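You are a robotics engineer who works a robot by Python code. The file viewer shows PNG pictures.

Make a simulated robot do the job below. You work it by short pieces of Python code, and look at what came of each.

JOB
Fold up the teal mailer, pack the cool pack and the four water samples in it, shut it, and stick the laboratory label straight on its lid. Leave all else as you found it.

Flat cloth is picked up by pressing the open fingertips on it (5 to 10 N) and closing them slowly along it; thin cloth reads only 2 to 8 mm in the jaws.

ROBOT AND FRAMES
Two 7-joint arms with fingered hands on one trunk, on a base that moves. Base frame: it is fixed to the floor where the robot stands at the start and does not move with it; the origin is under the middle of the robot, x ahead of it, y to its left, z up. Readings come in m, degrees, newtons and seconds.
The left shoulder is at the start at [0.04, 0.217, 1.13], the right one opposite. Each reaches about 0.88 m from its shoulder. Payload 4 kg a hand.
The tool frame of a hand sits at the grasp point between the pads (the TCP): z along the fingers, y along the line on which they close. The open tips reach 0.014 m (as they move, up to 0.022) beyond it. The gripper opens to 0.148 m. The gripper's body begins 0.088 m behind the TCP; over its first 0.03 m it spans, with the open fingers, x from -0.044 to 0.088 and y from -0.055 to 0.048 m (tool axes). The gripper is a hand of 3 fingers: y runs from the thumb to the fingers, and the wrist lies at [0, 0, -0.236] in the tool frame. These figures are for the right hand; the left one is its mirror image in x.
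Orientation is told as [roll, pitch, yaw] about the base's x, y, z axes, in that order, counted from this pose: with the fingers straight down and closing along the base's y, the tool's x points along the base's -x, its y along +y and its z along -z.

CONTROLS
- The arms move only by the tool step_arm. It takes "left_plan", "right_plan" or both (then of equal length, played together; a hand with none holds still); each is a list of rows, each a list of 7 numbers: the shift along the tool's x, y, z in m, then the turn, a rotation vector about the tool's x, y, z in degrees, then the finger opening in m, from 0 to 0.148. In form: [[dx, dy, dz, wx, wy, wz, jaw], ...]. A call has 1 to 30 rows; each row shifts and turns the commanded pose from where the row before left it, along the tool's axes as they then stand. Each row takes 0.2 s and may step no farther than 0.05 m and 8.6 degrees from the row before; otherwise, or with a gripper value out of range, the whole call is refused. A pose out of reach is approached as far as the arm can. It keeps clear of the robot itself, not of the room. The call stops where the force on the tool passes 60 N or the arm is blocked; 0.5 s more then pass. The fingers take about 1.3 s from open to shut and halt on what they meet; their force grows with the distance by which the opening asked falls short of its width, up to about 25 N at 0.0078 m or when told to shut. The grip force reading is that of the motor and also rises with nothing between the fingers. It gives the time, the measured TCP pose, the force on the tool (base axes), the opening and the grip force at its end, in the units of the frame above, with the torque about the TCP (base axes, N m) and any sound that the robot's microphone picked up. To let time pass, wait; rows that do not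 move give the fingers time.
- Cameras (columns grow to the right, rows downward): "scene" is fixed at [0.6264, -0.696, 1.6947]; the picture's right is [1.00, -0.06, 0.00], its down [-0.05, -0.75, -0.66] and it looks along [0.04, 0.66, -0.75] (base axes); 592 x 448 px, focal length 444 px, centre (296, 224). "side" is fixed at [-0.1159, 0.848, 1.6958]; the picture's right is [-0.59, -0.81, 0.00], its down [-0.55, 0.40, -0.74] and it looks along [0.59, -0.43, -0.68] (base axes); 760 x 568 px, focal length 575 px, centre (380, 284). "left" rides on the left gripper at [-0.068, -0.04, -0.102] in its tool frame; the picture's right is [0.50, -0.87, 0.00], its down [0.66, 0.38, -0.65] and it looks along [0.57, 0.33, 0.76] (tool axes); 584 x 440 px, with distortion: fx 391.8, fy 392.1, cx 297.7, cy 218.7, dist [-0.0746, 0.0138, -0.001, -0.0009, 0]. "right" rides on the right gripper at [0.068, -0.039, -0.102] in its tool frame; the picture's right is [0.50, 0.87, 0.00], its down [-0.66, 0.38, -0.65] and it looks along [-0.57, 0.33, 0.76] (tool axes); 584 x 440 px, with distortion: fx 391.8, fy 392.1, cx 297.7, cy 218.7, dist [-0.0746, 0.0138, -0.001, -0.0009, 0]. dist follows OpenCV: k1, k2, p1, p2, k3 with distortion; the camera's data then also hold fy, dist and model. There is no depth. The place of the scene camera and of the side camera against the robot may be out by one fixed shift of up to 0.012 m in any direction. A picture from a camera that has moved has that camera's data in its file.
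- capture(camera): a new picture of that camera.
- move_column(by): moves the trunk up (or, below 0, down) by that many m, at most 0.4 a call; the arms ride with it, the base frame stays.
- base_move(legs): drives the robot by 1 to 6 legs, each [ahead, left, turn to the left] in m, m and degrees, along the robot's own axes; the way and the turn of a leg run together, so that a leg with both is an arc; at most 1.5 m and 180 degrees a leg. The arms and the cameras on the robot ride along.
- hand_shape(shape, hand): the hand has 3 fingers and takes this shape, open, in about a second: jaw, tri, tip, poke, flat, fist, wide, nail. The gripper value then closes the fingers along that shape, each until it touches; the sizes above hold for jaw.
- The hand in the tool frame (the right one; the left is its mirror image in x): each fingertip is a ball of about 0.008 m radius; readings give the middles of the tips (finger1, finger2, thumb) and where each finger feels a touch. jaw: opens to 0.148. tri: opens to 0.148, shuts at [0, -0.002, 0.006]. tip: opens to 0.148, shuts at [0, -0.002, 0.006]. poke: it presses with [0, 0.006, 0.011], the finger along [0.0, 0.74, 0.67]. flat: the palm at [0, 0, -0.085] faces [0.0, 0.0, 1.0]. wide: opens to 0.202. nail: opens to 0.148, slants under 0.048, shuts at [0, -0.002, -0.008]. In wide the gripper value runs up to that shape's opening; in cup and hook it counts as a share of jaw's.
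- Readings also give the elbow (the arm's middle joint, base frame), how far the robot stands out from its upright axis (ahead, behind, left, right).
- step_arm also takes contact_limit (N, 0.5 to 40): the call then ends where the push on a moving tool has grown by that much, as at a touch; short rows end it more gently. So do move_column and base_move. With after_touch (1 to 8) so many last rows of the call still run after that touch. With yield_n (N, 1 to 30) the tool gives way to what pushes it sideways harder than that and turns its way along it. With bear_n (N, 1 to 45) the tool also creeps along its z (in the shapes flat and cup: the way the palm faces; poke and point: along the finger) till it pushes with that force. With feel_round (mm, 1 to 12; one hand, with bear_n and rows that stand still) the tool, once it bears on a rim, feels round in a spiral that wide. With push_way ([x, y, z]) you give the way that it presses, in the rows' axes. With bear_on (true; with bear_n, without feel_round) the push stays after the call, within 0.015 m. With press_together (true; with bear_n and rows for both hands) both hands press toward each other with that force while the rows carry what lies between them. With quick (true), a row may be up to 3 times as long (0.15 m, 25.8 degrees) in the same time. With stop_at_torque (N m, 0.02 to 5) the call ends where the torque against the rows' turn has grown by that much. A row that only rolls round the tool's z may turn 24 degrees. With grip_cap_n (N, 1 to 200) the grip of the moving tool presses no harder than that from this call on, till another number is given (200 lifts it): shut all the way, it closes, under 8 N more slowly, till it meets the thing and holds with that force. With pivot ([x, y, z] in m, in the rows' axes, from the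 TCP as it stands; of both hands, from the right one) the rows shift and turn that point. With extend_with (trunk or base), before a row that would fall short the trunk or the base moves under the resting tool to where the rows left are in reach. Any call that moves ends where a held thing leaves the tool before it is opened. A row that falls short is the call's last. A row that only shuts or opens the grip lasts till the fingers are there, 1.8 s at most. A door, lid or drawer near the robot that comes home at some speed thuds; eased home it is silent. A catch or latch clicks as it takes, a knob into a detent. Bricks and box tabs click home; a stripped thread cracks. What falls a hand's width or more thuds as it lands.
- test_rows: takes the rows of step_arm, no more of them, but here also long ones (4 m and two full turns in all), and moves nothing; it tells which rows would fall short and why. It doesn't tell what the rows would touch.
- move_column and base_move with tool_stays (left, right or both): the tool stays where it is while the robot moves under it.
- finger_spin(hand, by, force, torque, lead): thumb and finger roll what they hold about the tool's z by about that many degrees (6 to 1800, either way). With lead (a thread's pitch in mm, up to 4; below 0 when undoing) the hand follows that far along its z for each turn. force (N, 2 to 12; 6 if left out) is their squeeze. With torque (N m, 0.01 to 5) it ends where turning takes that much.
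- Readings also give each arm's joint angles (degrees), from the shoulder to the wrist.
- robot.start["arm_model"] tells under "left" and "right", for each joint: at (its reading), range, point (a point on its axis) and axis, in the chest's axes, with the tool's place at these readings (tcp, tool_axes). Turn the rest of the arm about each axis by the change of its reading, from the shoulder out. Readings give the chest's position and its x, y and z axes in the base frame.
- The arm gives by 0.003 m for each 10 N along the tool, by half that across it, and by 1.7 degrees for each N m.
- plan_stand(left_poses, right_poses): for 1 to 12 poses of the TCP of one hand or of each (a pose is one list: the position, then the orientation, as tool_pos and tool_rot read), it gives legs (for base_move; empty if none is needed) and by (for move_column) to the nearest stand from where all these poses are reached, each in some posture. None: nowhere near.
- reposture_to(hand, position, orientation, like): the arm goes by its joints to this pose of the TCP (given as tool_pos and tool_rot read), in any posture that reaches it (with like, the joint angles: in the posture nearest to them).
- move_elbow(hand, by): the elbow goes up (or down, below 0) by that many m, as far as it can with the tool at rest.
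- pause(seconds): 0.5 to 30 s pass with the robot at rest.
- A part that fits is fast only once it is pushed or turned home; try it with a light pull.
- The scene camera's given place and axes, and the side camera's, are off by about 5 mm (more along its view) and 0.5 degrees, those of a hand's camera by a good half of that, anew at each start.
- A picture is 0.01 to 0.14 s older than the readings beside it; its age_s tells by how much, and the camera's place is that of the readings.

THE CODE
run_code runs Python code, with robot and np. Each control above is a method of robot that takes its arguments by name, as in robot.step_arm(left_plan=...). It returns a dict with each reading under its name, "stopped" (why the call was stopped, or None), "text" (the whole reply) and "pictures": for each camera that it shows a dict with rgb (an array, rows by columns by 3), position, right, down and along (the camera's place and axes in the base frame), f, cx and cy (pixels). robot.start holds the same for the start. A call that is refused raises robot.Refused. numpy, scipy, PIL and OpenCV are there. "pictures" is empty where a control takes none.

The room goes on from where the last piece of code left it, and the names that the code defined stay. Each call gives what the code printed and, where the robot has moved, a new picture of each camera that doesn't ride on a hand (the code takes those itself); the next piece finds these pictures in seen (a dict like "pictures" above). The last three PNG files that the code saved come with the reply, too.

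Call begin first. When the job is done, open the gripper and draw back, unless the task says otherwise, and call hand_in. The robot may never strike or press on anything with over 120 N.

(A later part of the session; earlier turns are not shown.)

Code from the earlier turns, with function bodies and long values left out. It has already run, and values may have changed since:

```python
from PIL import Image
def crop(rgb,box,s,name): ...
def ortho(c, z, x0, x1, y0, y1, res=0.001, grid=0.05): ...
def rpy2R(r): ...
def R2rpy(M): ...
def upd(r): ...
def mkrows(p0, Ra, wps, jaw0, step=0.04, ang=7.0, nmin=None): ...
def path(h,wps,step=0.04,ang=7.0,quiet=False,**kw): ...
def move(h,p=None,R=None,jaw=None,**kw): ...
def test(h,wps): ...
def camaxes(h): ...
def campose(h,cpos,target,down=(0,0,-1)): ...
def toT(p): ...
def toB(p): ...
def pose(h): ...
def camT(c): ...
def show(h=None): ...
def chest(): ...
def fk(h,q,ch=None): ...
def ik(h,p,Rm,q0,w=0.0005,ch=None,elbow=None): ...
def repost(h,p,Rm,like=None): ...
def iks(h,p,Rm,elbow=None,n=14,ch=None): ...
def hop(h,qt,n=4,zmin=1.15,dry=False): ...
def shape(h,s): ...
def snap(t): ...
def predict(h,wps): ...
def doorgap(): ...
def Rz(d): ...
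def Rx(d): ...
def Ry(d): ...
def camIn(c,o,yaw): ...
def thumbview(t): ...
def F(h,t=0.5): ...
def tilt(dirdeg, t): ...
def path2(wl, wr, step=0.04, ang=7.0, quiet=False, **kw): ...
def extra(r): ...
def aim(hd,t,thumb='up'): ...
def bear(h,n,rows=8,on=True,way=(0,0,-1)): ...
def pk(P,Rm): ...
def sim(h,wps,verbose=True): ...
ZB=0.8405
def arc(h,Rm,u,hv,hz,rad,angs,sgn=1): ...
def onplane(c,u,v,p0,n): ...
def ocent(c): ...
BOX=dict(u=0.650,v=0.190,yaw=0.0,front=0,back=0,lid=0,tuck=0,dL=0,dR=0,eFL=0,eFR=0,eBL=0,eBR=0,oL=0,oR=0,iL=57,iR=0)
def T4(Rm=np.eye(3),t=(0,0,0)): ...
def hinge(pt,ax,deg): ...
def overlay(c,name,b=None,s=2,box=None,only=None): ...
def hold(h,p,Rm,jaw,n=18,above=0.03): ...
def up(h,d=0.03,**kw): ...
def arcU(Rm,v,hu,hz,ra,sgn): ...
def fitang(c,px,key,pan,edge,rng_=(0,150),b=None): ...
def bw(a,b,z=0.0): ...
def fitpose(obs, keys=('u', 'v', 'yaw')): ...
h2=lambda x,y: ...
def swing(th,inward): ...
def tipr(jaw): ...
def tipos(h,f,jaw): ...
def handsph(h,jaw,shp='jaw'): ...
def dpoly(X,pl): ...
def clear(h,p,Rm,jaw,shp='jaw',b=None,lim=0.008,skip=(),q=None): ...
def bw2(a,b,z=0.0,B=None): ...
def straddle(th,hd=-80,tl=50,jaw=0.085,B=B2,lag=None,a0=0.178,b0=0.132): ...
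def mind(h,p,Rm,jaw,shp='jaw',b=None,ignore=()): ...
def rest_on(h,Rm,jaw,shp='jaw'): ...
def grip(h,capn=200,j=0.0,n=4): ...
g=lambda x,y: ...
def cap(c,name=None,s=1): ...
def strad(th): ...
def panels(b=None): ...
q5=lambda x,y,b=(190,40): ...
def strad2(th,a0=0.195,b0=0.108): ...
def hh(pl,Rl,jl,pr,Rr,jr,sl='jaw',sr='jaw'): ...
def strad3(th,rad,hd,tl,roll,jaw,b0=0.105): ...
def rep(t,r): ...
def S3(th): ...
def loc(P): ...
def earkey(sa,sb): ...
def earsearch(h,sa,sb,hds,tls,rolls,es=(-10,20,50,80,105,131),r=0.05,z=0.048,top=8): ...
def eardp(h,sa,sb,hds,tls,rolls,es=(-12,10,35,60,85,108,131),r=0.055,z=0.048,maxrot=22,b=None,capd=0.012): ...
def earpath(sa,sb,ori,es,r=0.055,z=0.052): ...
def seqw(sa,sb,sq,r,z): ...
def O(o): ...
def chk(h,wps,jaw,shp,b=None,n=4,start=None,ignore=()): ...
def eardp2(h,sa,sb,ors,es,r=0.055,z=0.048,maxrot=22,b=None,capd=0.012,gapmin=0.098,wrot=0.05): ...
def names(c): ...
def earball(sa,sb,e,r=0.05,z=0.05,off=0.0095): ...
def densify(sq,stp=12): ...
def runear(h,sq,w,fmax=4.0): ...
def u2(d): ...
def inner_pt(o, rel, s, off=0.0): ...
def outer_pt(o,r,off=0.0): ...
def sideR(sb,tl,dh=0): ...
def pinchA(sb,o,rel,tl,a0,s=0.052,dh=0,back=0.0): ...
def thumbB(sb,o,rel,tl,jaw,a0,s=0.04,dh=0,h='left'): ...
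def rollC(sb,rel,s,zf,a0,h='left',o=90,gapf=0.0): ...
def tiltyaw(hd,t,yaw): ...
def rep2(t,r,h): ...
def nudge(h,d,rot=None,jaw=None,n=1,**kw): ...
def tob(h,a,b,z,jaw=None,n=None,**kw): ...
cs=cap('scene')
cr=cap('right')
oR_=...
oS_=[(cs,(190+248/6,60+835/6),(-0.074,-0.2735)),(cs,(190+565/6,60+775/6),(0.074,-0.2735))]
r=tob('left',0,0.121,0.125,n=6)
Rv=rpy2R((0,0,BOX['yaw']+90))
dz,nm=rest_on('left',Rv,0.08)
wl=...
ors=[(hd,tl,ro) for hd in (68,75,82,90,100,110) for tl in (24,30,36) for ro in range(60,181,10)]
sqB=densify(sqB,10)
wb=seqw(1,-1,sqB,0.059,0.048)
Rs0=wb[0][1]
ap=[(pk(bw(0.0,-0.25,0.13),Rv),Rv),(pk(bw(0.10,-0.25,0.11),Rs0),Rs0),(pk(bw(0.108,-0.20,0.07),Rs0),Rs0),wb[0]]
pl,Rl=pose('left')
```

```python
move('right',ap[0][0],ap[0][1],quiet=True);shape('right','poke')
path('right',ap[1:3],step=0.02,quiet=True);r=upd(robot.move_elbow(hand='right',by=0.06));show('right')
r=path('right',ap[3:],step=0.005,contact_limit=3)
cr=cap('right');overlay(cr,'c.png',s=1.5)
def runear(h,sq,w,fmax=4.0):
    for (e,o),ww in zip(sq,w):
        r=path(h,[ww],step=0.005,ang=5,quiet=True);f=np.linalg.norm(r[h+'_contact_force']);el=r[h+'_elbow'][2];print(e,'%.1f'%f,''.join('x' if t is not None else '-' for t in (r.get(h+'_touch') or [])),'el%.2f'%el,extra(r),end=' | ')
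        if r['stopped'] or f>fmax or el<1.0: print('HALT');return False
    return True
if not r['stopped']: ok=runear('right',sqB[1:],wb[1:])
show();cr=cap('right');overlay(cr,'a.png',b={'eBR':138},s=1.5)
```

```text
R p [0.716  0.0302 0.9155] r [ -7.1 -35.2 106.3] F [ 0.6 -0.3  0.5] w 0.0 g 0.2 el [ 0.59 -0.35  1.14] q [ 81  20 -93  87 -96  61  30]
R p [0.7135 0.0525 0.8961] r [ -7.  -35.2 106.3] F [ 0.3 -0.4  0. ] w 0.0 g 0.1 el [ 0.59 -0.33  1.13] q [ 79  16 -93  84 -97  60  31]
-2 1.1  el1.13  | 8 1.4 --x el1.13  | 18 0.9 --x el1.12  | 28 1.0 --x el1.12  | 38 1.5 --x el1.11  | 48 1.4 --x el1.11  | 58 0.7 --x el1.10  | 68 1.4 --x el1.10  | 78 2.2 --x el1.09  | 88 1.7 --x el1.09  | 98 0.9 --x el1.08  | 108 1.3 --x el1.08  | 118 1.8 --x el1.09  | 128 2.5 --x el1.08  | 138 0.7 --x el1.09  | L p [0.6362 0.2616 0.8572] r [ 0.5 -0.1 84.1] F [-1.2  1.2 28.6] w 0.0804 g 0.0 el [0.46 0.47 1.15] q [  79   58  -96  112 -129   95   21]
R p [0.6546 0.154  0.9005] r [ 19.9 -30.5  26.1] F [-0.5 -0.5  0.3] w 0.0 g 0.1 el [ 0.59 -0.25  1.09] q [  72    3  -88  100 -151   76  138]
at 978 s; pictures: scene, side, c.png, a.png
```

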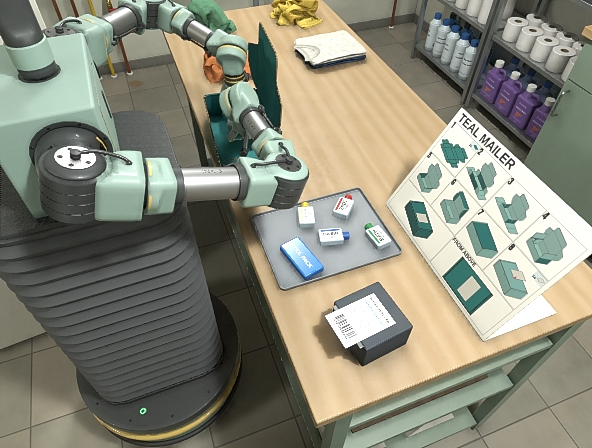

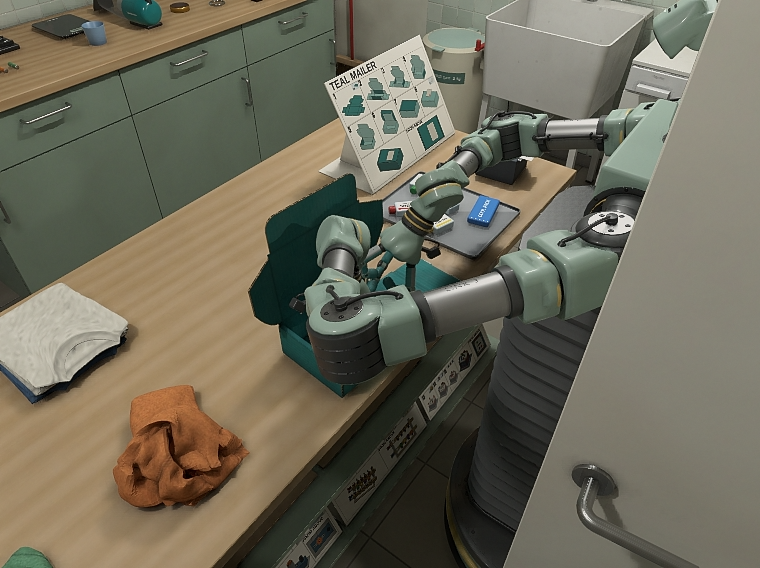

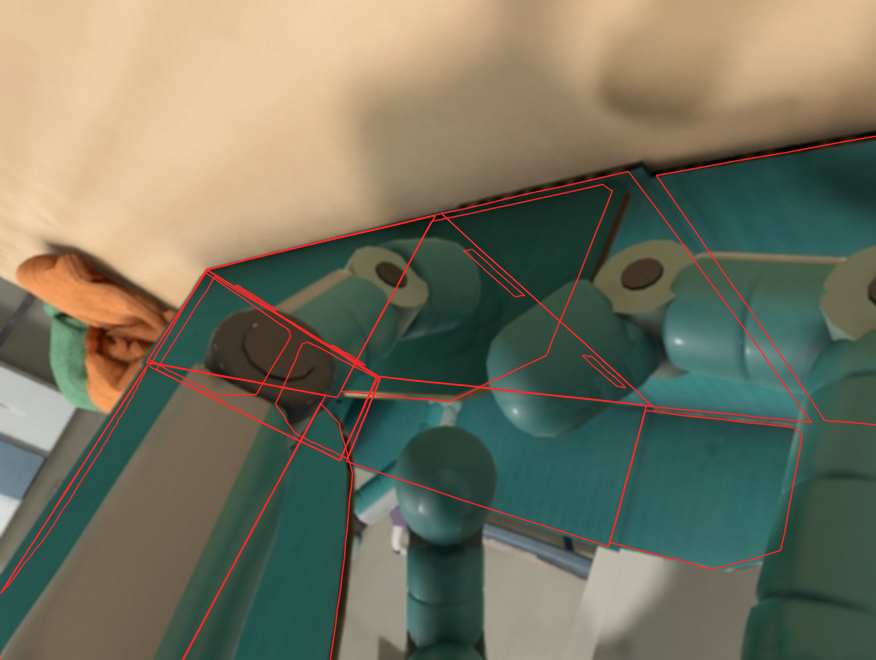

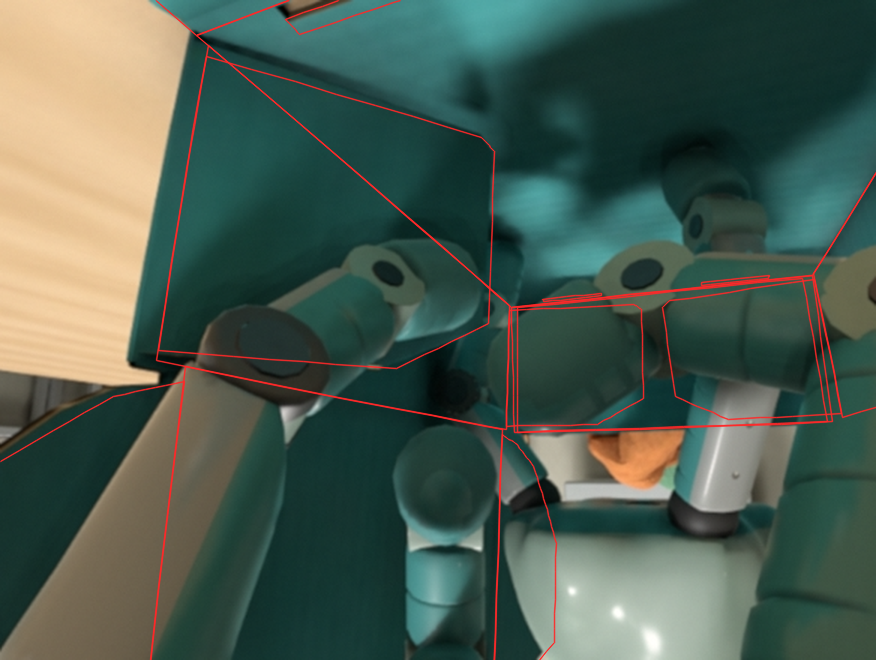

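```python
path('right',wb[8:-1][::-1],step=0.01,quiet=True)
pr,Rr=pose('right');path('right',[(pr+[-0.005,-0.012,0.005],Rr),(pr+[-0.02,-0.03,0.07],Rr)],step=0.015)
BOX.update(eBR=91)
cr=cap('right');overlay(cr,'a.png',s=1.5)
r=up('left',0.026);print(r['stopped']);show('left')
hold('left',bw(-0.038,0.025,dz),Rv,0.08,n=28,above=0.010)
BOX.update(front=86)
ors=[(hd,tl,ro) for hd in range(70,171,14) for tl in (0,10,20,30) for ro in range(-180,180,15)]
ors=[o for o in ors if -12<(R2rpy(O(o))[2]+20)%360-20<200];print(len(ors))
sqF=eardp2('right',-1,-1,ors,(-12,5,25,45,65,85,110,138),r=0.056,z=0.048,maxrot=22)
```

```text
R p [0.6254 0.0569 0.9685] r [ 16.2 -33.   48.1] F [ 0.2  0.  -0.4] w 0.0 g 0.0 el [ 0.59 -0.36  1.15] q [  80   20  -86  117 -131   71  117]
None
L p [0.6354 0.2627 0.8712] r [ 0.   0.2 84.3] F [-0.1  1.2  1. ] w 0.0793 g 0.1 el [0.45 0.47 1.16] q [  81   59  -95  114 -129   96   21]
STOPPED stopped in row 8 (left hand): the force on the tool changed by as much as was asked; the commanded pose now lies on the row's line, as far along as the tool got
L p [0.5948 0.2715 0.8579] r [ 0.3 -0.1 84.2] F [-3.1  2.3 29.2] w 0.08 g 0.0 el [0.43 0.49 1.15] q [  78   63  -95  121 -131   96   24]
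   touch [[-0.0447, 0.0239, 0.0143], [0.0432, 0.0218, 0.015], [0.0012, -0.0516, 0.0136]]
454
cost 55
   -12 (70, 20, 165) 8 eFR/f2.d gap 9.000 yaw -12
   5 (70, 20, 165) 7 eFR/th.m gap 9.000 yaw -12
   25 (70, 20, 165) 11 eFR/th.d gap 9.000 yaw -12
   45 (70, 20, 165) 12 eFR/th.d gap 9.000 yaw -12
   65 (98, 20, -180) 13 eFR/th.d gap 9.000 yaw 2
   85 (112, 20, -165) 12 eFR/f1.d gap 9.000 yaw 2
   110 (126, 20, -150) 12 eFR/f1.d gap 9.000 yaw 2
   138 (126, 20, -150) 12 eFR/f1.d gap 9.000 yaw 2
at 989 s; pictures: scene, side, a.png
```

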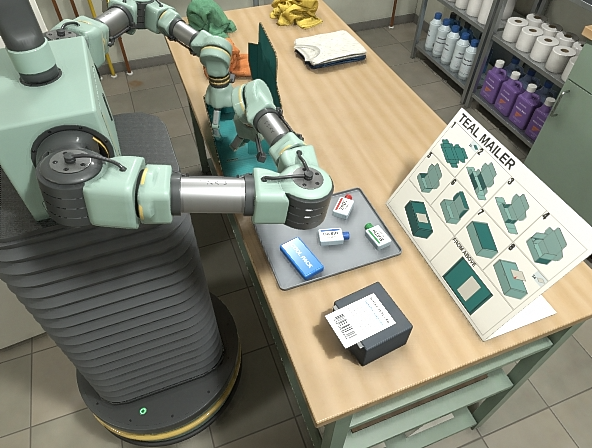

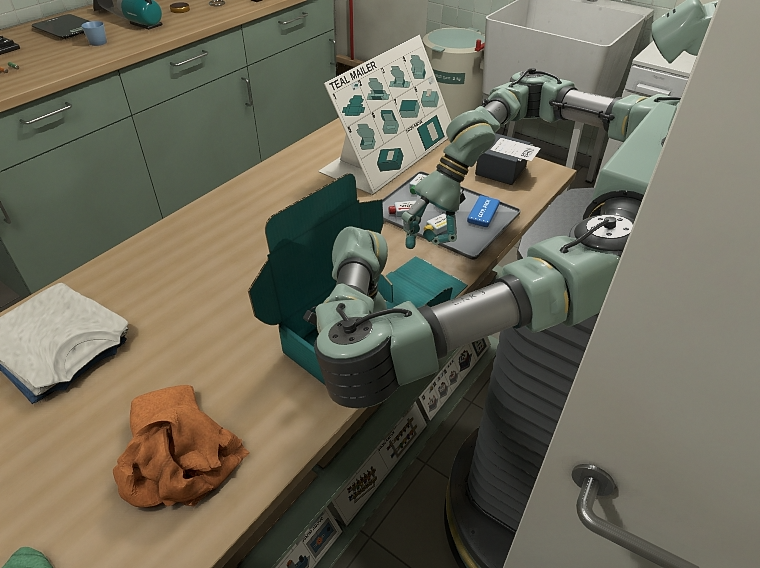

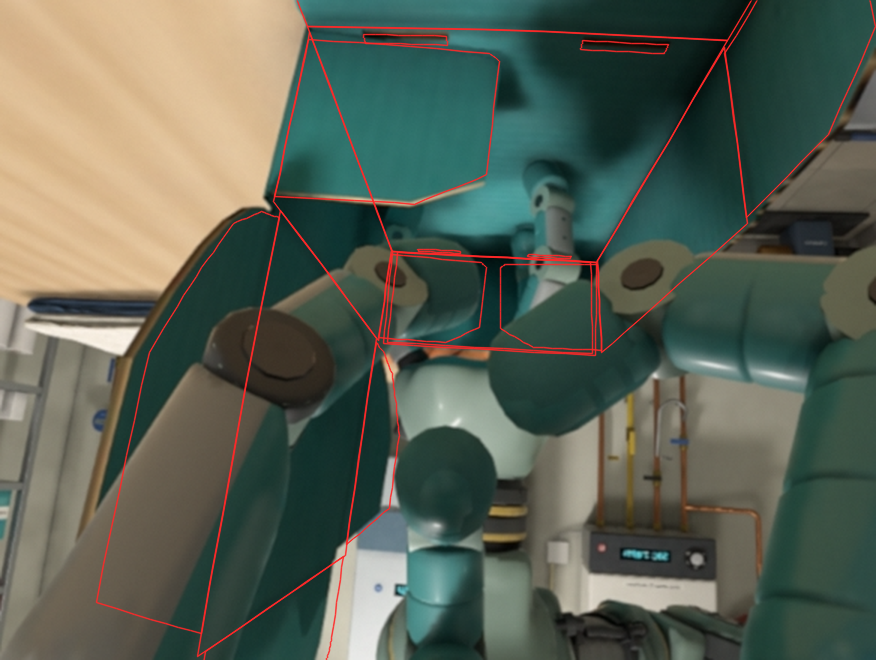

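```python
sq2=[(-12,(110,15,-150)),(5,(110,15,-150)),(45,(110,18,-160)),(85,(112,20,-165)),(110,(126,20,-150)),(138,(126,20,-150))]
for s_ in (sq2,):
    d_=densify(s_,11);wf=seqw(-1,-1,d_,0.056,0.049)
    print([(e,round(mind('right',w[0],w[1],0,'poke',{'eFR':max(e,0)},(('eFR','th.tip'),('eFR','th.d')))[0]*1000)) for (e,o),w in zip(d_,wf)],R2rpy(wf[0][1]))
    Rs0=wf[0][1];ap=[(pk(bw(-0.06,-0.19,0.125),Rs0),Rs0),(wf[0][0]+[-0.004,0,0.06],Rs0),wf[0]]
    chk('right',ap,0,'poke');sim('right',ap+wf[::3]+wf[-1:]);pl,Rl=pose('left');print([hh(pl,Rl,0.08,w[0],w[1],0,'jaw','poke')[0] for w in wf])
```

```text
[(-12, 6), (-1, 6), (9, 8), (20, 10), (31, 13), (42, 15), (52, 17), (63, 17), (74, 14), (84, 13), (95, 12), (106, 12), (117, 13), (127, 13), (138, 13)] [ 13.0643   7.4355 -15.1474]
   eFR/th.tip:56 | eFR/th.tip:37 | eFR/f2.d:6
   q [  75    5  -72  112 -137  118  170] el [ 0.6  -0.26  1.11] err 0.000
   q [  67   -1  -70  117 -151  129  170] el [ 0.58 -0.22  1.06] err 0.000
   q [  61    1  -75  115 -155  123  168] el [ 0.56 -0.24  1.02] err 0.000
   q [  61    1  -75  115 -155  123  168] el [ 0.56 -0.24  1.02] err 0.000
   q [  62    3  -73  111 -152  120  161] el [ 0.57 -0.25  1.03] err 0.000
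   q [  63    3  -71  105 -148  115  150] el [ 0.57 -0.25  1.03] err 0.000
   q [  64    0  -71   97 -145  111  142] el [ 0.57 -0.23  1.04] err 0.000
   q [  65   -6  -71   86 -142  112  139] el [ 0.57 -0.19  1.05] err 0.000
   q [  65   -9  -71   84 -143  111  140] el [ 0.57 -0.17  1.05] err 0.000
  worst 0.000 doorgap 9.000 | every row is in reach
[0.116, 0.119, 0.118, 0.116, 0.114, 0.11, 0.105, 0.099, 0.092, 0.084, 0.075, 0.064, 0.054, 0.046, 0.037]
at 989 s; pictures: scene, side
```

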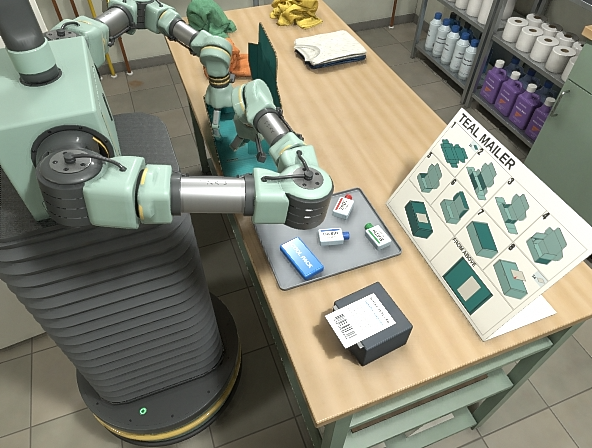

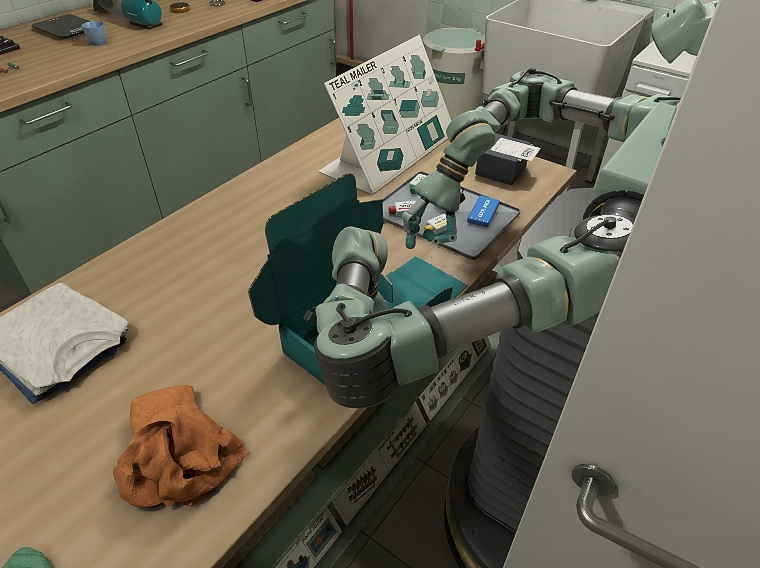

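```python
sq2=[(-12,(110,13,-163)),(5,(110,13,-163)),(45,(110,18,-163)),(85,(112,20,-165)),(110,(126,20,-152)),(138,(126,20,-152))]
d_=densify(sq2,11);wf=seqw(-1,-1,d_,0.055,0.051)
print([(e,round(mind('right',w[0],w[1],0,'poke',{'eFR':max(e,0)},(('eFR','th.tip'),('eFR','th.d')))[0]*1000)) for (e,o),w in zip(d_,wf)],R2rpy(wf[0][1]))
Rs0=wf[0][1];ap=[(pk(bw(-0.05,-0.19,0.125),Rs0),Rs0),(wf[0][0]+[-0.004,0,0.05],Rs0),wf[0]]
sim('right',ap+wf[::4],False)
r=path('right',ap[:2],step=0.02);r=path('right',ap[2:],step=0.005,contact_limit=3)
cr=cap('right');overlay(cr,'c.png',s=1.5)
ok=False
if not r['stopped'] and np.linalg.norm(pose('right')[0]-wf[0][0])<0.004: ok=runear('right',d_[1:],wf[1:])
show();cr=cap('right');overlay(cr,'a.png',b={'eFR':138},s=1.5)
```

```text
[(-12, 8), (-1, 5), (9, 6), (20, 9), (31, 12), (42, 15), (52, 17), (63, 19), (74, 16), (84, 14), (95, 14), (106, 14), (117, 14), (127, 14), (138, 14)] [12.4501  3.771  -2.5885]
  worst 0.000 doorgap 9.000 | every row is in reach
R p [0.5044 0.082  0.9497] r [12.4  3.5 -2.9] F [-0.7  0.2  0.6] w 0.0 g 0.1 el [ 0.6  -0.23  1.13] q [  79    0  -82  117 -134  108  173]
R p [0.5085 0.0809 0.8982] r [12.5  3.7 -2.7] F [0.5 0.2 0.7] w 0.0 g 0.0 el [ 0.59 -0.24  1.09] q [  74    2  -87  115 -138  104  172]
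-1 0.3  el1.09  | 9 0.6 --x el1.10  | 20 1.1 --x el1.09  | 31 1.6 --x el1.09  | 42 1.3 --x el1.09  | 52 0.8 --x el1.09  | 63 1.1 --x el1.09  | 74 2.0 --x el1.09  | 84 0.9 --x el1.09  | 95 1.5 --x el1.09  | 106 2.4 --x el1.09  | 117 1.4 --x el1.10  | 127 2.7 --x el1.10  | 138 1.5 --x el1.10  | L p [0.595  0.2723 0.8584] r [ 0.7 -0.1 84.2] F [-2.4  2.7 27.4] w 0.0803 g 0.1 el [0.43 0.49 1.15] q [  79   63  -95  121 -131   96   24]
R p [0.5834 0.1604 0.9021] r [18.   9.4  3.7] F [ 0.4 -1.5  0. ] w 0.0 g 0.1 el [ 0.59 -0.19  1.1 ] q [  74   -7  -82   85 -126   96  148]
at 1011 s; pictures: scene, side, c.png, a.png
```

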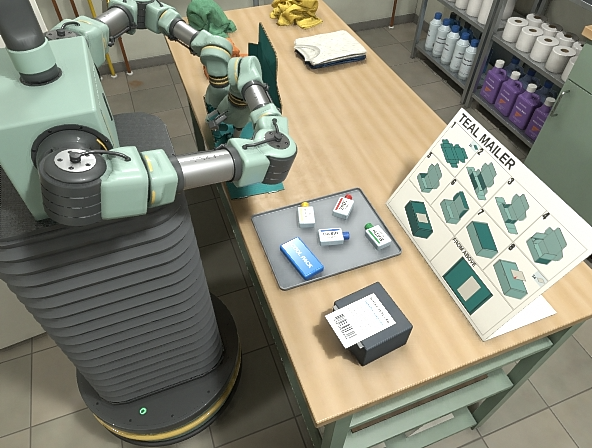

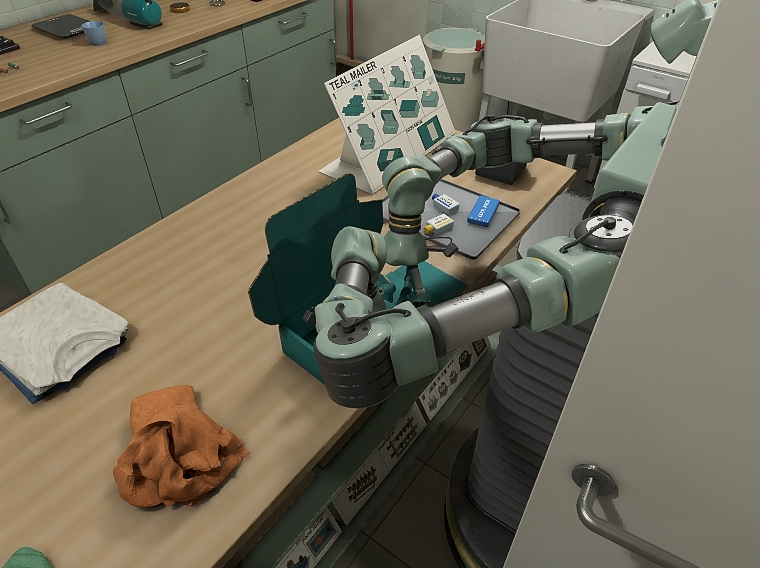

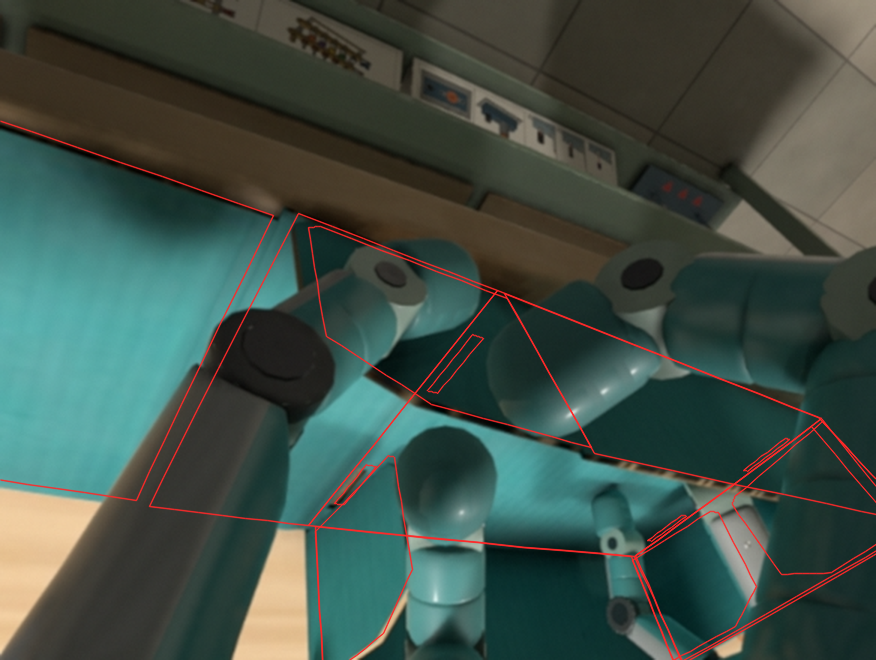

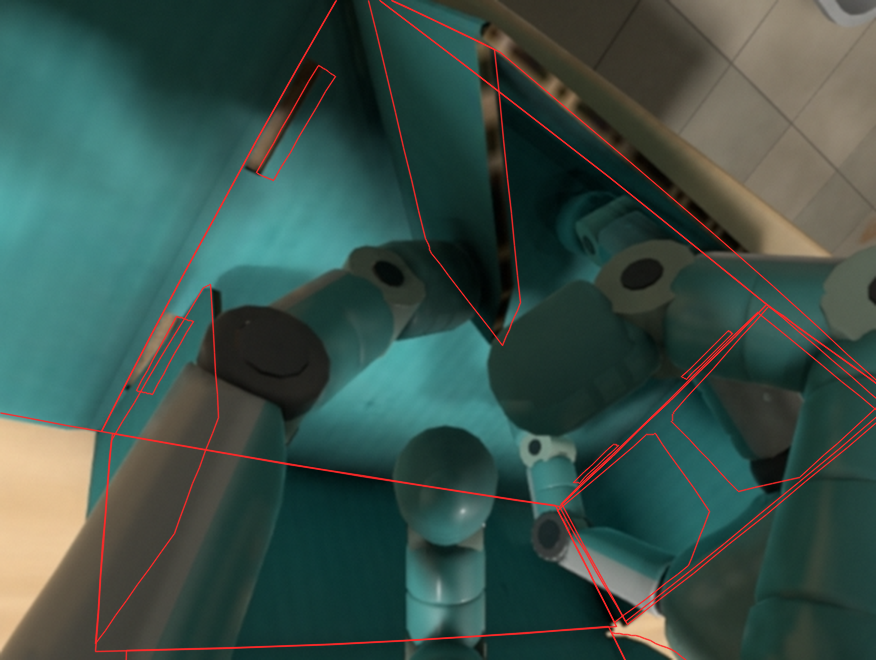

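```python
path('right',wf[8:-1][::-1],step=0.01,quiet=True)
pr,Rr=pose('right');path('right',[(pr+[0,-0.012,0.005],Rr),(pr+[0.015,-0.025,0.075],Rr)],step=0.015)
BOX.update(eFR=91)
cr=cap('right');overlay(cr,'a.png',s=2);Image.fromarray(cr['rgb']).resize((1168,880),Image.LANCZOS).save('b.png')
```

```text
R p [0.5962 0.0771 0.9806] r [19.   4.8  0.8] F [-0.  -0.4  0. ] w 0.0 g 0.0 el [ 0.61 -0.27  1.14] q [  81    7  -77  103 -124  102  153]
at 1015 s; pictures: scene, side, a.png, b.png
```

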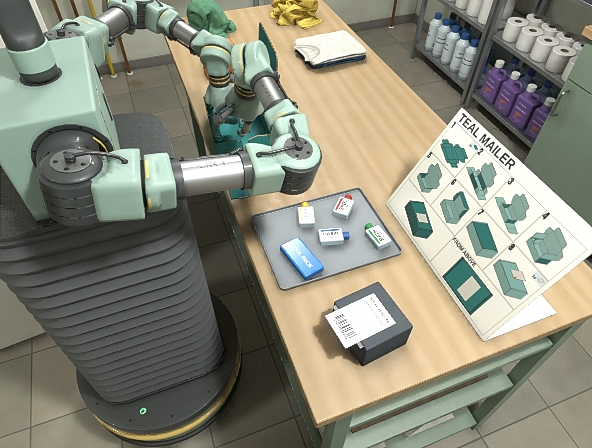

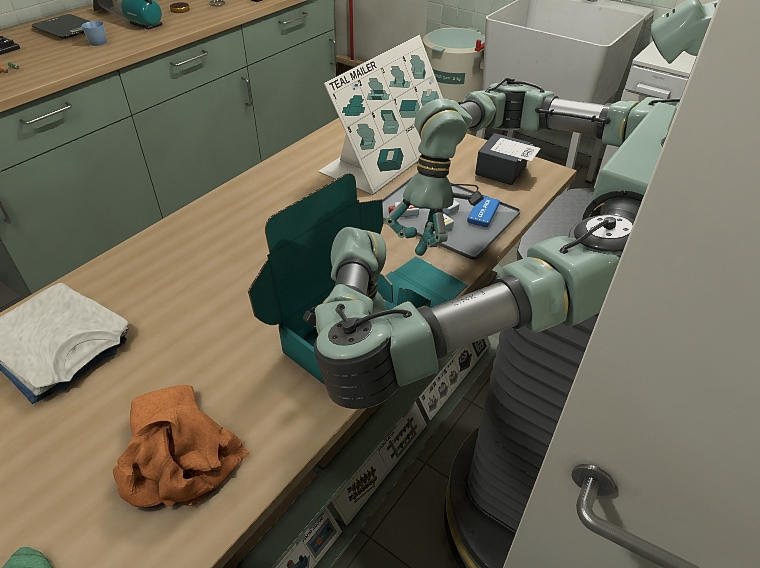

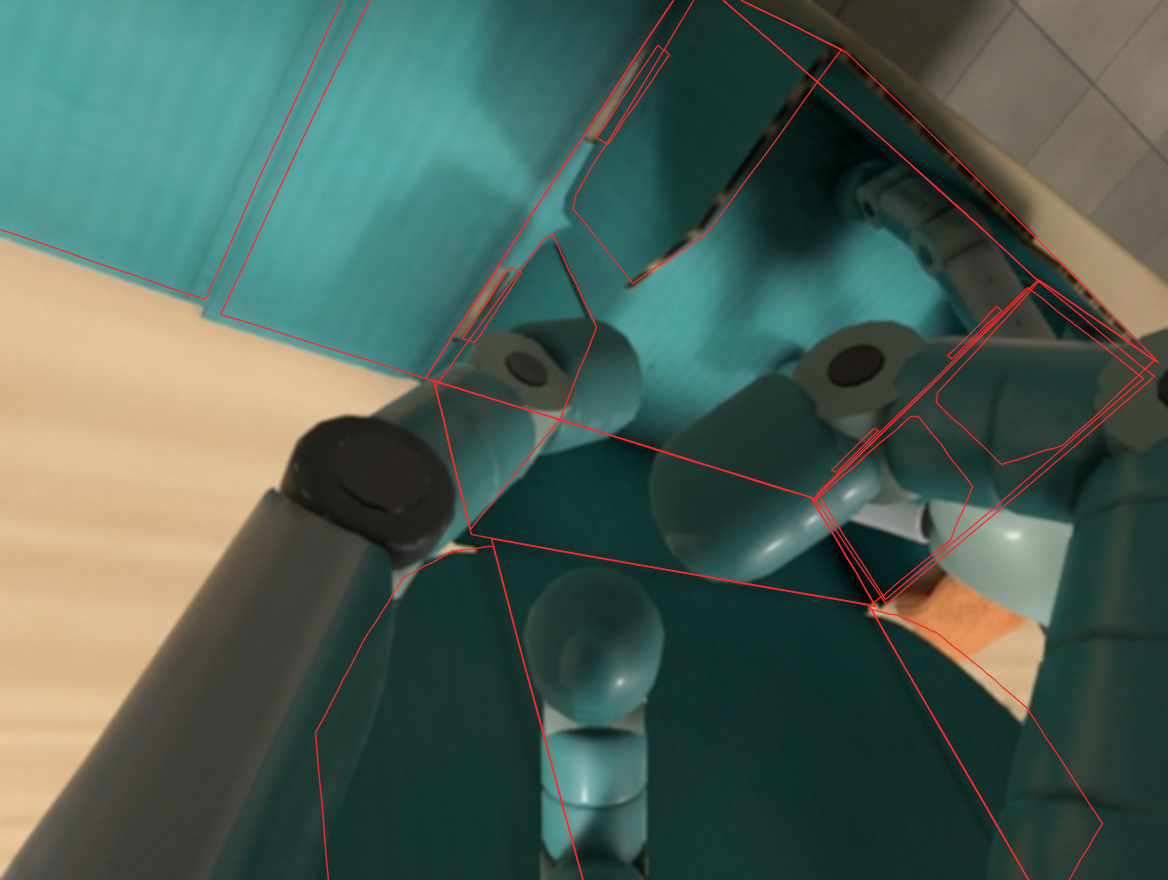

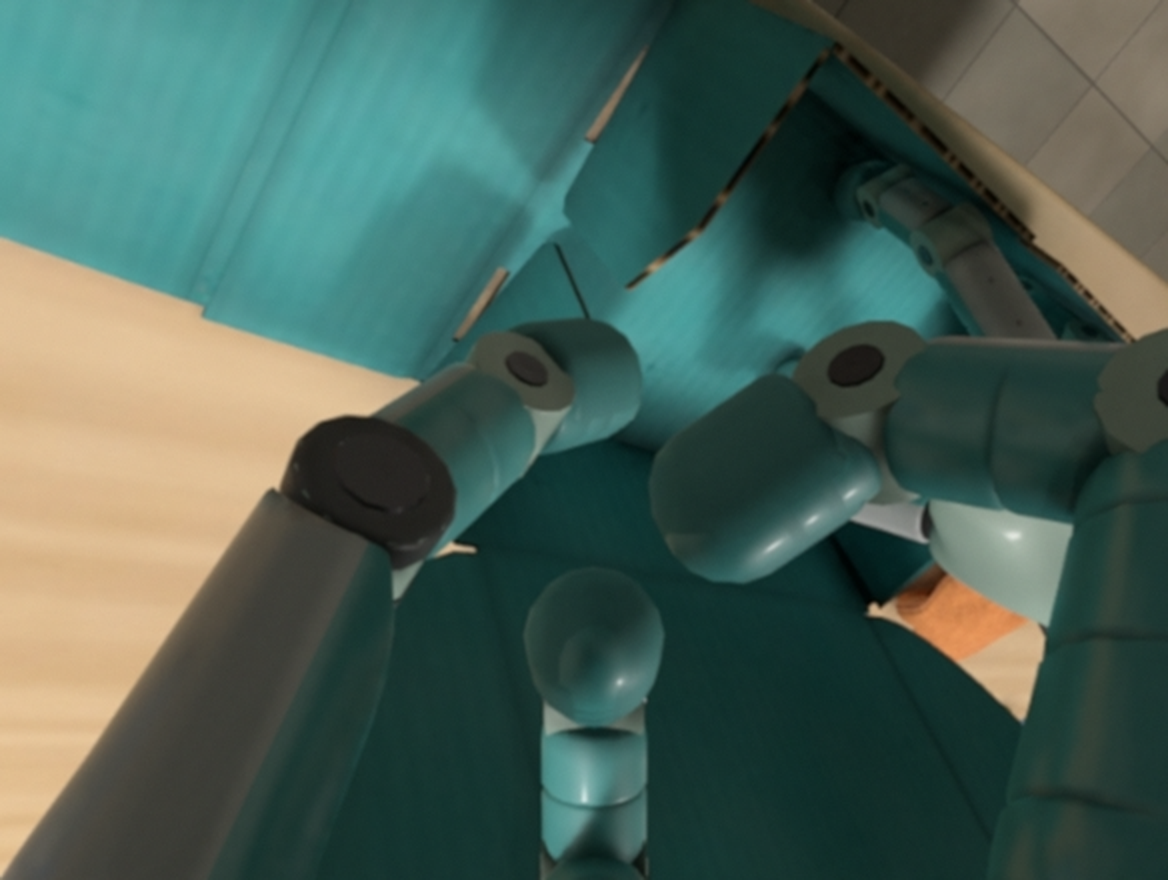

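```python
BOX.update(u=0.6300,v=0.2425,eFR=93,eBR=94,front=87,back=86)
AR=-0.04;RS=sideR(-1,60);JW=0.036
def fingersAt(h,P,Rm,jaw): return np.array(P)-Rm@(0.5*(tipos(h,'f1',jaw)+tipos(h,'f2',jaw)))
wait=fingersAt('right',bw(AR,-0.295,-0.003+0.0115),RS,JW);under=fingersAt('right',bw(AR,-0.252,-0.003+0.0115),RS,JW)
print(clear('right',wait,RS,JW,lim=0.012),'||',rest_on('right',RS,JW),wait[2]-ZB)
wr=[(bw(-0.03,-0.24,0.14),tiltyaw(100,20,70)),(bw(-0.035,-0.28,0.13),tiltyaw(90,30,140)),(wait+[0,-0.01,0.09],RS)]
chk('right',wr,0,'poke');sim('right',wr+[(wait,RS),(under,RS)])
pw=bw(-0.0855,-0.04,0.053)
wl=[(bw(-0.036,0.02,0.11),Rv,0.04),(pw+[0,0,0.06],Rv,0.04),(pw,Rv,0.04)]
chk('left',wl,0.08,'jaw');sim('left',wl+[(pw+[0.018,0,0.045],Rv)])
```

```text
table/f1.d:3 table/f2.d:3 table/f1.tip:3 table/f2.tip:3 table/f1.m:8 || (np.float64(0.022716649895782363), 'f1.d') 0.025758330249197603
   dR/f2.m:58 | dR/th.m:114 | iR/th.tip:102
   q [  87   19  -85  119 -118   90   93] el [ 0.59 -0.35  1.18] err 0.000
   q [  90   32  -93  131 -120   69   32] el [ 0.57 -0.43  1.19] err 0.000
   q [  79   51 -104  133 -118   22   -3] el [ 0.49 -0.53  1.14] err 0.000
   q [  66   47 -105  124 -126   16   -5] el [ 0.48 -0.51  1.08] err 0.000
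   q [  61   41  -98  122 -134   23    0] el [ 0.5  -0.47  1.05] err 0.000
  worst 0.000 doorgap 9.000 | every row is in reach
   front/f1.m:5 | front/f2.tip:25 | front/f2.d:7
   q [  91   64  -92  123 -125  108   19] el [0.43 0.49 1.2 ] err 0.000
   q [  89   60  -89  137 -126  110   36] el [0.45 0.48 1.19] err 0.000
   q [  81   60  -93  136 -133  104   39] el [0.45 0.47 1.16] err 0.000
   q [  87   59  -90  133 -127  108   34] el [0.46 0.47 1.18] err 0.000
  worst 0.000 doorgap 0.133 | every row is in reach
at 1015 s; pictures: scene, side
```

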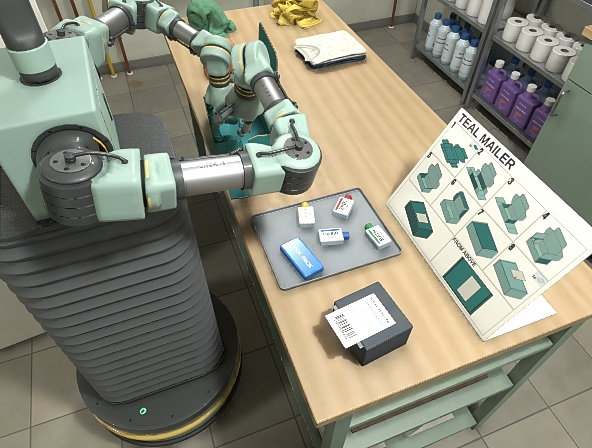

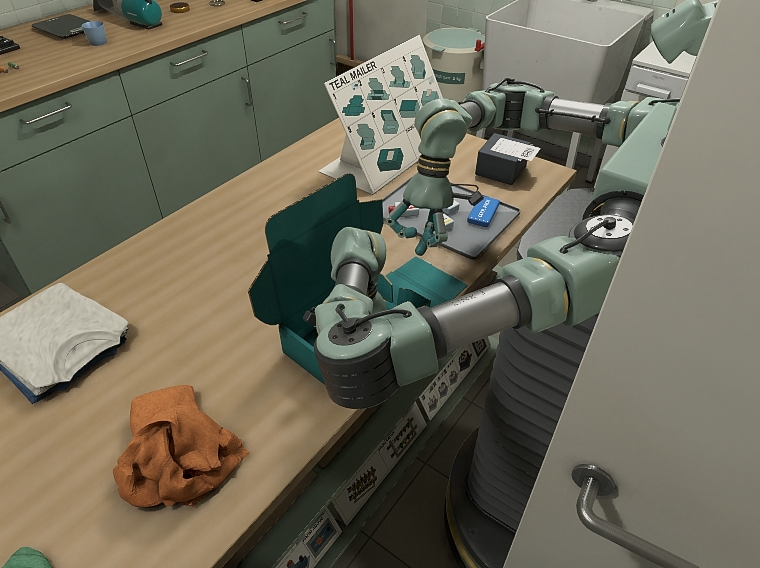

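```python
path('right',wr,step=0.025,quiet=True);shape('right','jaw');move('right',None,None,JW,quiet=True);upd(robot.pause(seconds=0.8))
r=path('right',[(wait+[0,0,0.02],RS)],step=0.015,quiet=True);r=path('right',[(wait+[0,0,0.002],RS)],step=0.004,contact_limit=3)
r=up('left',0.03);path('left',wl[:2],step=0.02,quiet=True);r=path('left',wl[2:],step=0.008,contact_limit=4)
if not r['stopped']:
    move('left',None,None,0.02,quiet=True);grip('left',15,0.0,3);print(F('left'))
    ea=Rz(BOX['yaw'])@np.array([1,0,0]);p0,Rl=pose('left')
    def liftw(d):
        t=np.arcsin(d/0.161);return (p0+ea*(0.05*np.sin(t)+0.161*(1-np.cos(t)))+[0,0,d+0.05*(np.cos(t)-1)],Rl)
    r=path('left',[liftw(d) for d in (0.015,0.03,0.043)],step=0.005)
cs=cap('scene');cr=cap('right');crop(cs['rgb'],(190,20,330,230),5,'a.png');overlay(cr,'b.png',s=1.5)
```

```text
R p [ 0.5591 -0.0455  0.8681] r [-59.9   0.1 174.3] F [-0.4  0.4  0.3] w 0.036 g 0.1 el [ 0.48 -0.51  1.07] q [  65   48 -102  125 -125   18   -7]
L p [0.5378 0.2129 0.8977] r [ 0.  -0.2 84.1] F [-0.6  1.1  0.4] w 0.039 g 0.1 el [0.45 0.48 1.16] q [  80   60  -92  138 -134  105   39]
  grip left 0.0132 14.5 [[-0.0028, 0.001, 0.0018], [0.0045, 0.0013, 0.0017], [0.0003, -0.0044, 0.0042]] 
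[0.25 0.13 0.7 ]
L p [0.5571 0.2104 0.9384] r [ 0.2 -0.4 84.1] F [ 0.   0.  -0.6] w 0.0119 g 15.5 el [0.46 0.47 1.18] q [  86   59  -90  135 -129  109   35]
at 1042 s; pictures: scene, side, a.png, b.png
```

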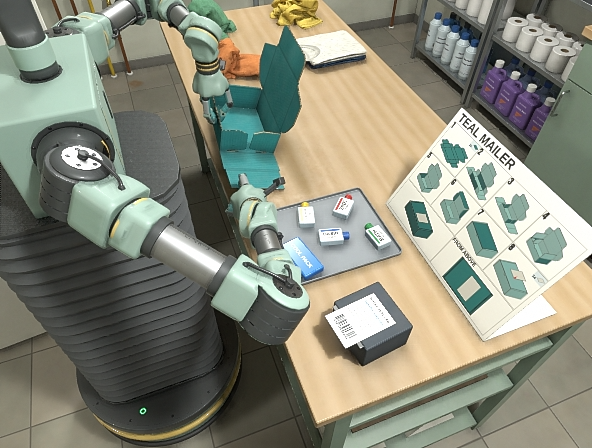

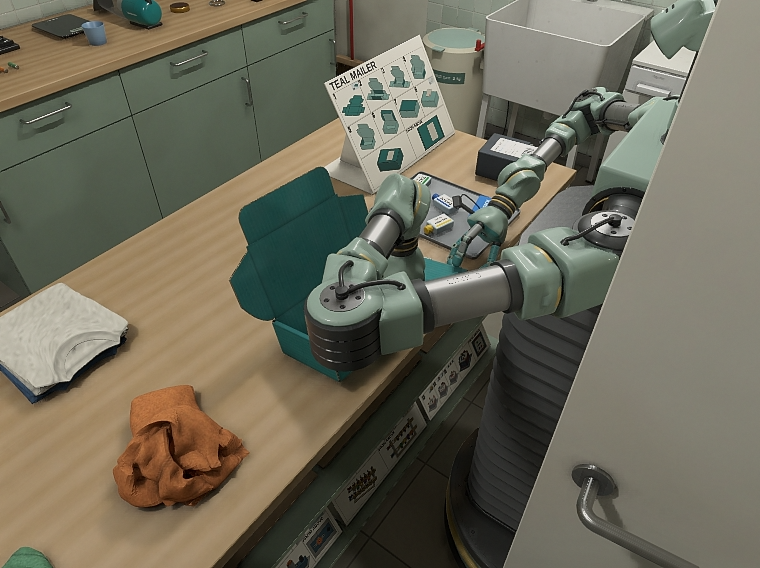

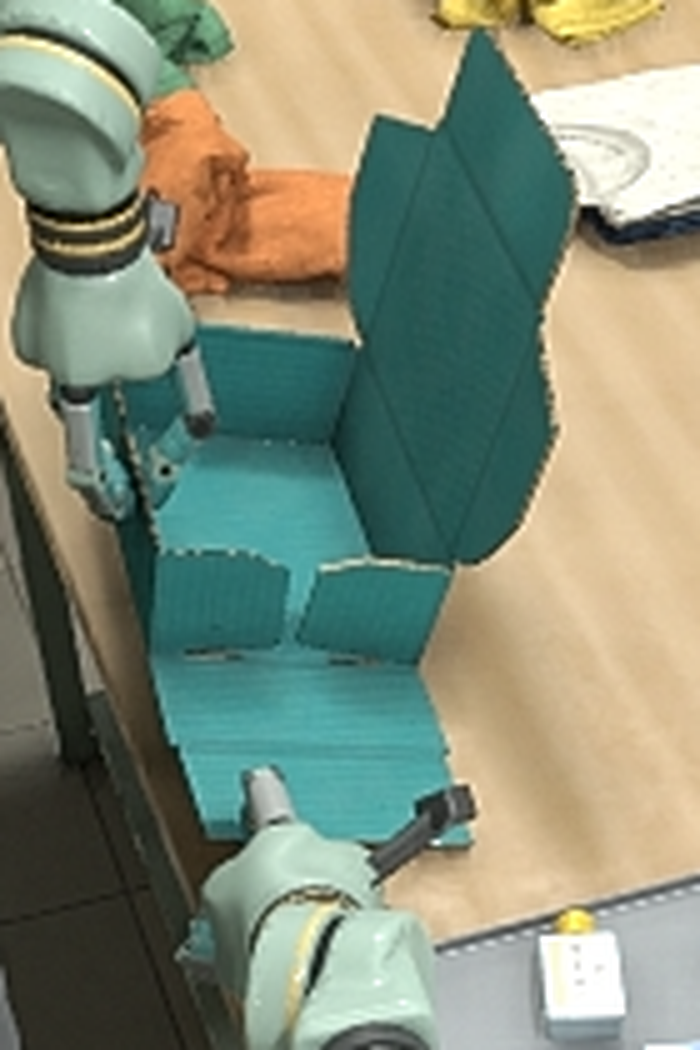

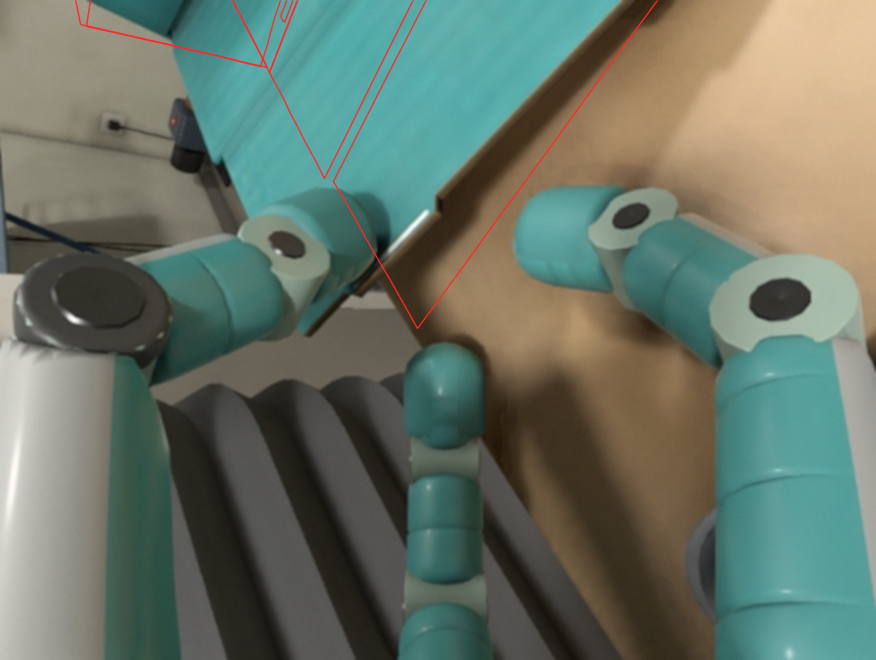

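```python
sv=dict(BOX);BOX.update(pitch=15.5,dz=0.0425,u=BOX['u']+0.006)
f=fitpose([(cr,(303/1.5,333/1.5),('iR',1)),(cs,(190+207/5,20+840/5),('iR',1)),(cs,(190+470/5,20+845/5),('iR',2)),(cs,(190+152/5,20+655/5),('base',0)),(cs,(190+418/5,20+667/5),('base',1))],('u','v','yaw','oR'))
BOX.update(f);print(panels()['iR'].round(3)-[0,0,ZB])
pr,Rr=pose('right');tg=under+[-0.004,0,0.002]
for t in (0.3,0.6,1): print(clear('right',pr+(tg-pr)*t,Rr,0.042,lim=0.012))
BOX.clear();BOX.update(sv)
```

```text
{'u': np.float64(0.6333), 'v': np.float64(0.2379), 'yaw': np.float64(-5.915), 'oR': np.float64(-0.3726)} res [-0.2 -0.7 -0.5  1.7  0.4  1.3 -0.9  2.4 -0.4  2.2]
[[ 0.537   0.044   0.0445]
 [ 0.531  -0.026   0.0435]
 [ 0.673  -0.041   0.0035]
 [ 0.682   0.029   0.0035]]
table/f2.d:4 table/f1.d:4 table/f2.tip:4 table/f1.tip:4 iR/th.tip:5 iR/f1.d:6 iR/f1.tip:7 iR/th.d:8 table/f1.m:9
iR/f1.d:1 table/f2.d:4 table/f1.d:4 table/f2.tip:4 table/f1.tip:4 iR/th.tip:4 iR/f1.tip:6 iR/th.d:7 iR/f1.m:9 table/f1.m:9
iR/f1.m:-5 iR/f1.d:-2 iR/th.tip:4 table/f2.d:4 table/f1.d:4 table/f2.tip:4 table/f1.tip:4 iR/f1.tip:7 iR/th.d:7 table/f1.m:9
at 1042 s; pictures: none, as the robot has not moved
```

```python
r=nudge('right',[0,0,0.0015],jaw=0.048,n=2)
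r=path('right',[(tg+[0,-0.002,0.002],RS)],step=0.005,contact_limit=3);print(r.get('right_touch'))
r=path('left',[liftw(d) for d in (0.03,0.015,0.001)],step=0.005);print(r.get('right_touch'),F('left'))
move('left',None,None,0.04,quiet=True);upd(robot.pause(seconds=0.5));up('left',0.06)
path('left',[(bw(-0.018,0.025,0.11),Rv,0.08)],step=0.02,quiet=True)
cs=cap('scene');cr=cap('right');cl=cap('left');overlay(cs,'a.png',s=5,box=(190,20,330,230));overlay(cr,'b.png',s=1.5);overlay(cl,'c.png',s=2)
```

```text
R p [ 0.5612 -0.0042  0.8697] r [-59.9  -0.4 173.8] F [-0.  -0.7  0.2] w 0.0479 g 0.1 el [ 0.49 -0.47  1.04] q [  58   42  -94  124 -135   27   -2]
None
L p [0.5405 0.2126 0.8982] r [-0.4  0.  84.1] F [-0.5  0.1  0. ] w 0.0119 g 15.6 el [0.45 0.48 1.16] q [  80   60  -92  138 -135  104   39]
[None, [-0.0292, 0.01, 0.0021], None] [ 0.54 -0.28  0.3 ]
at 1055 s; pictures: scene, side, a.png, b.png, c.png
```

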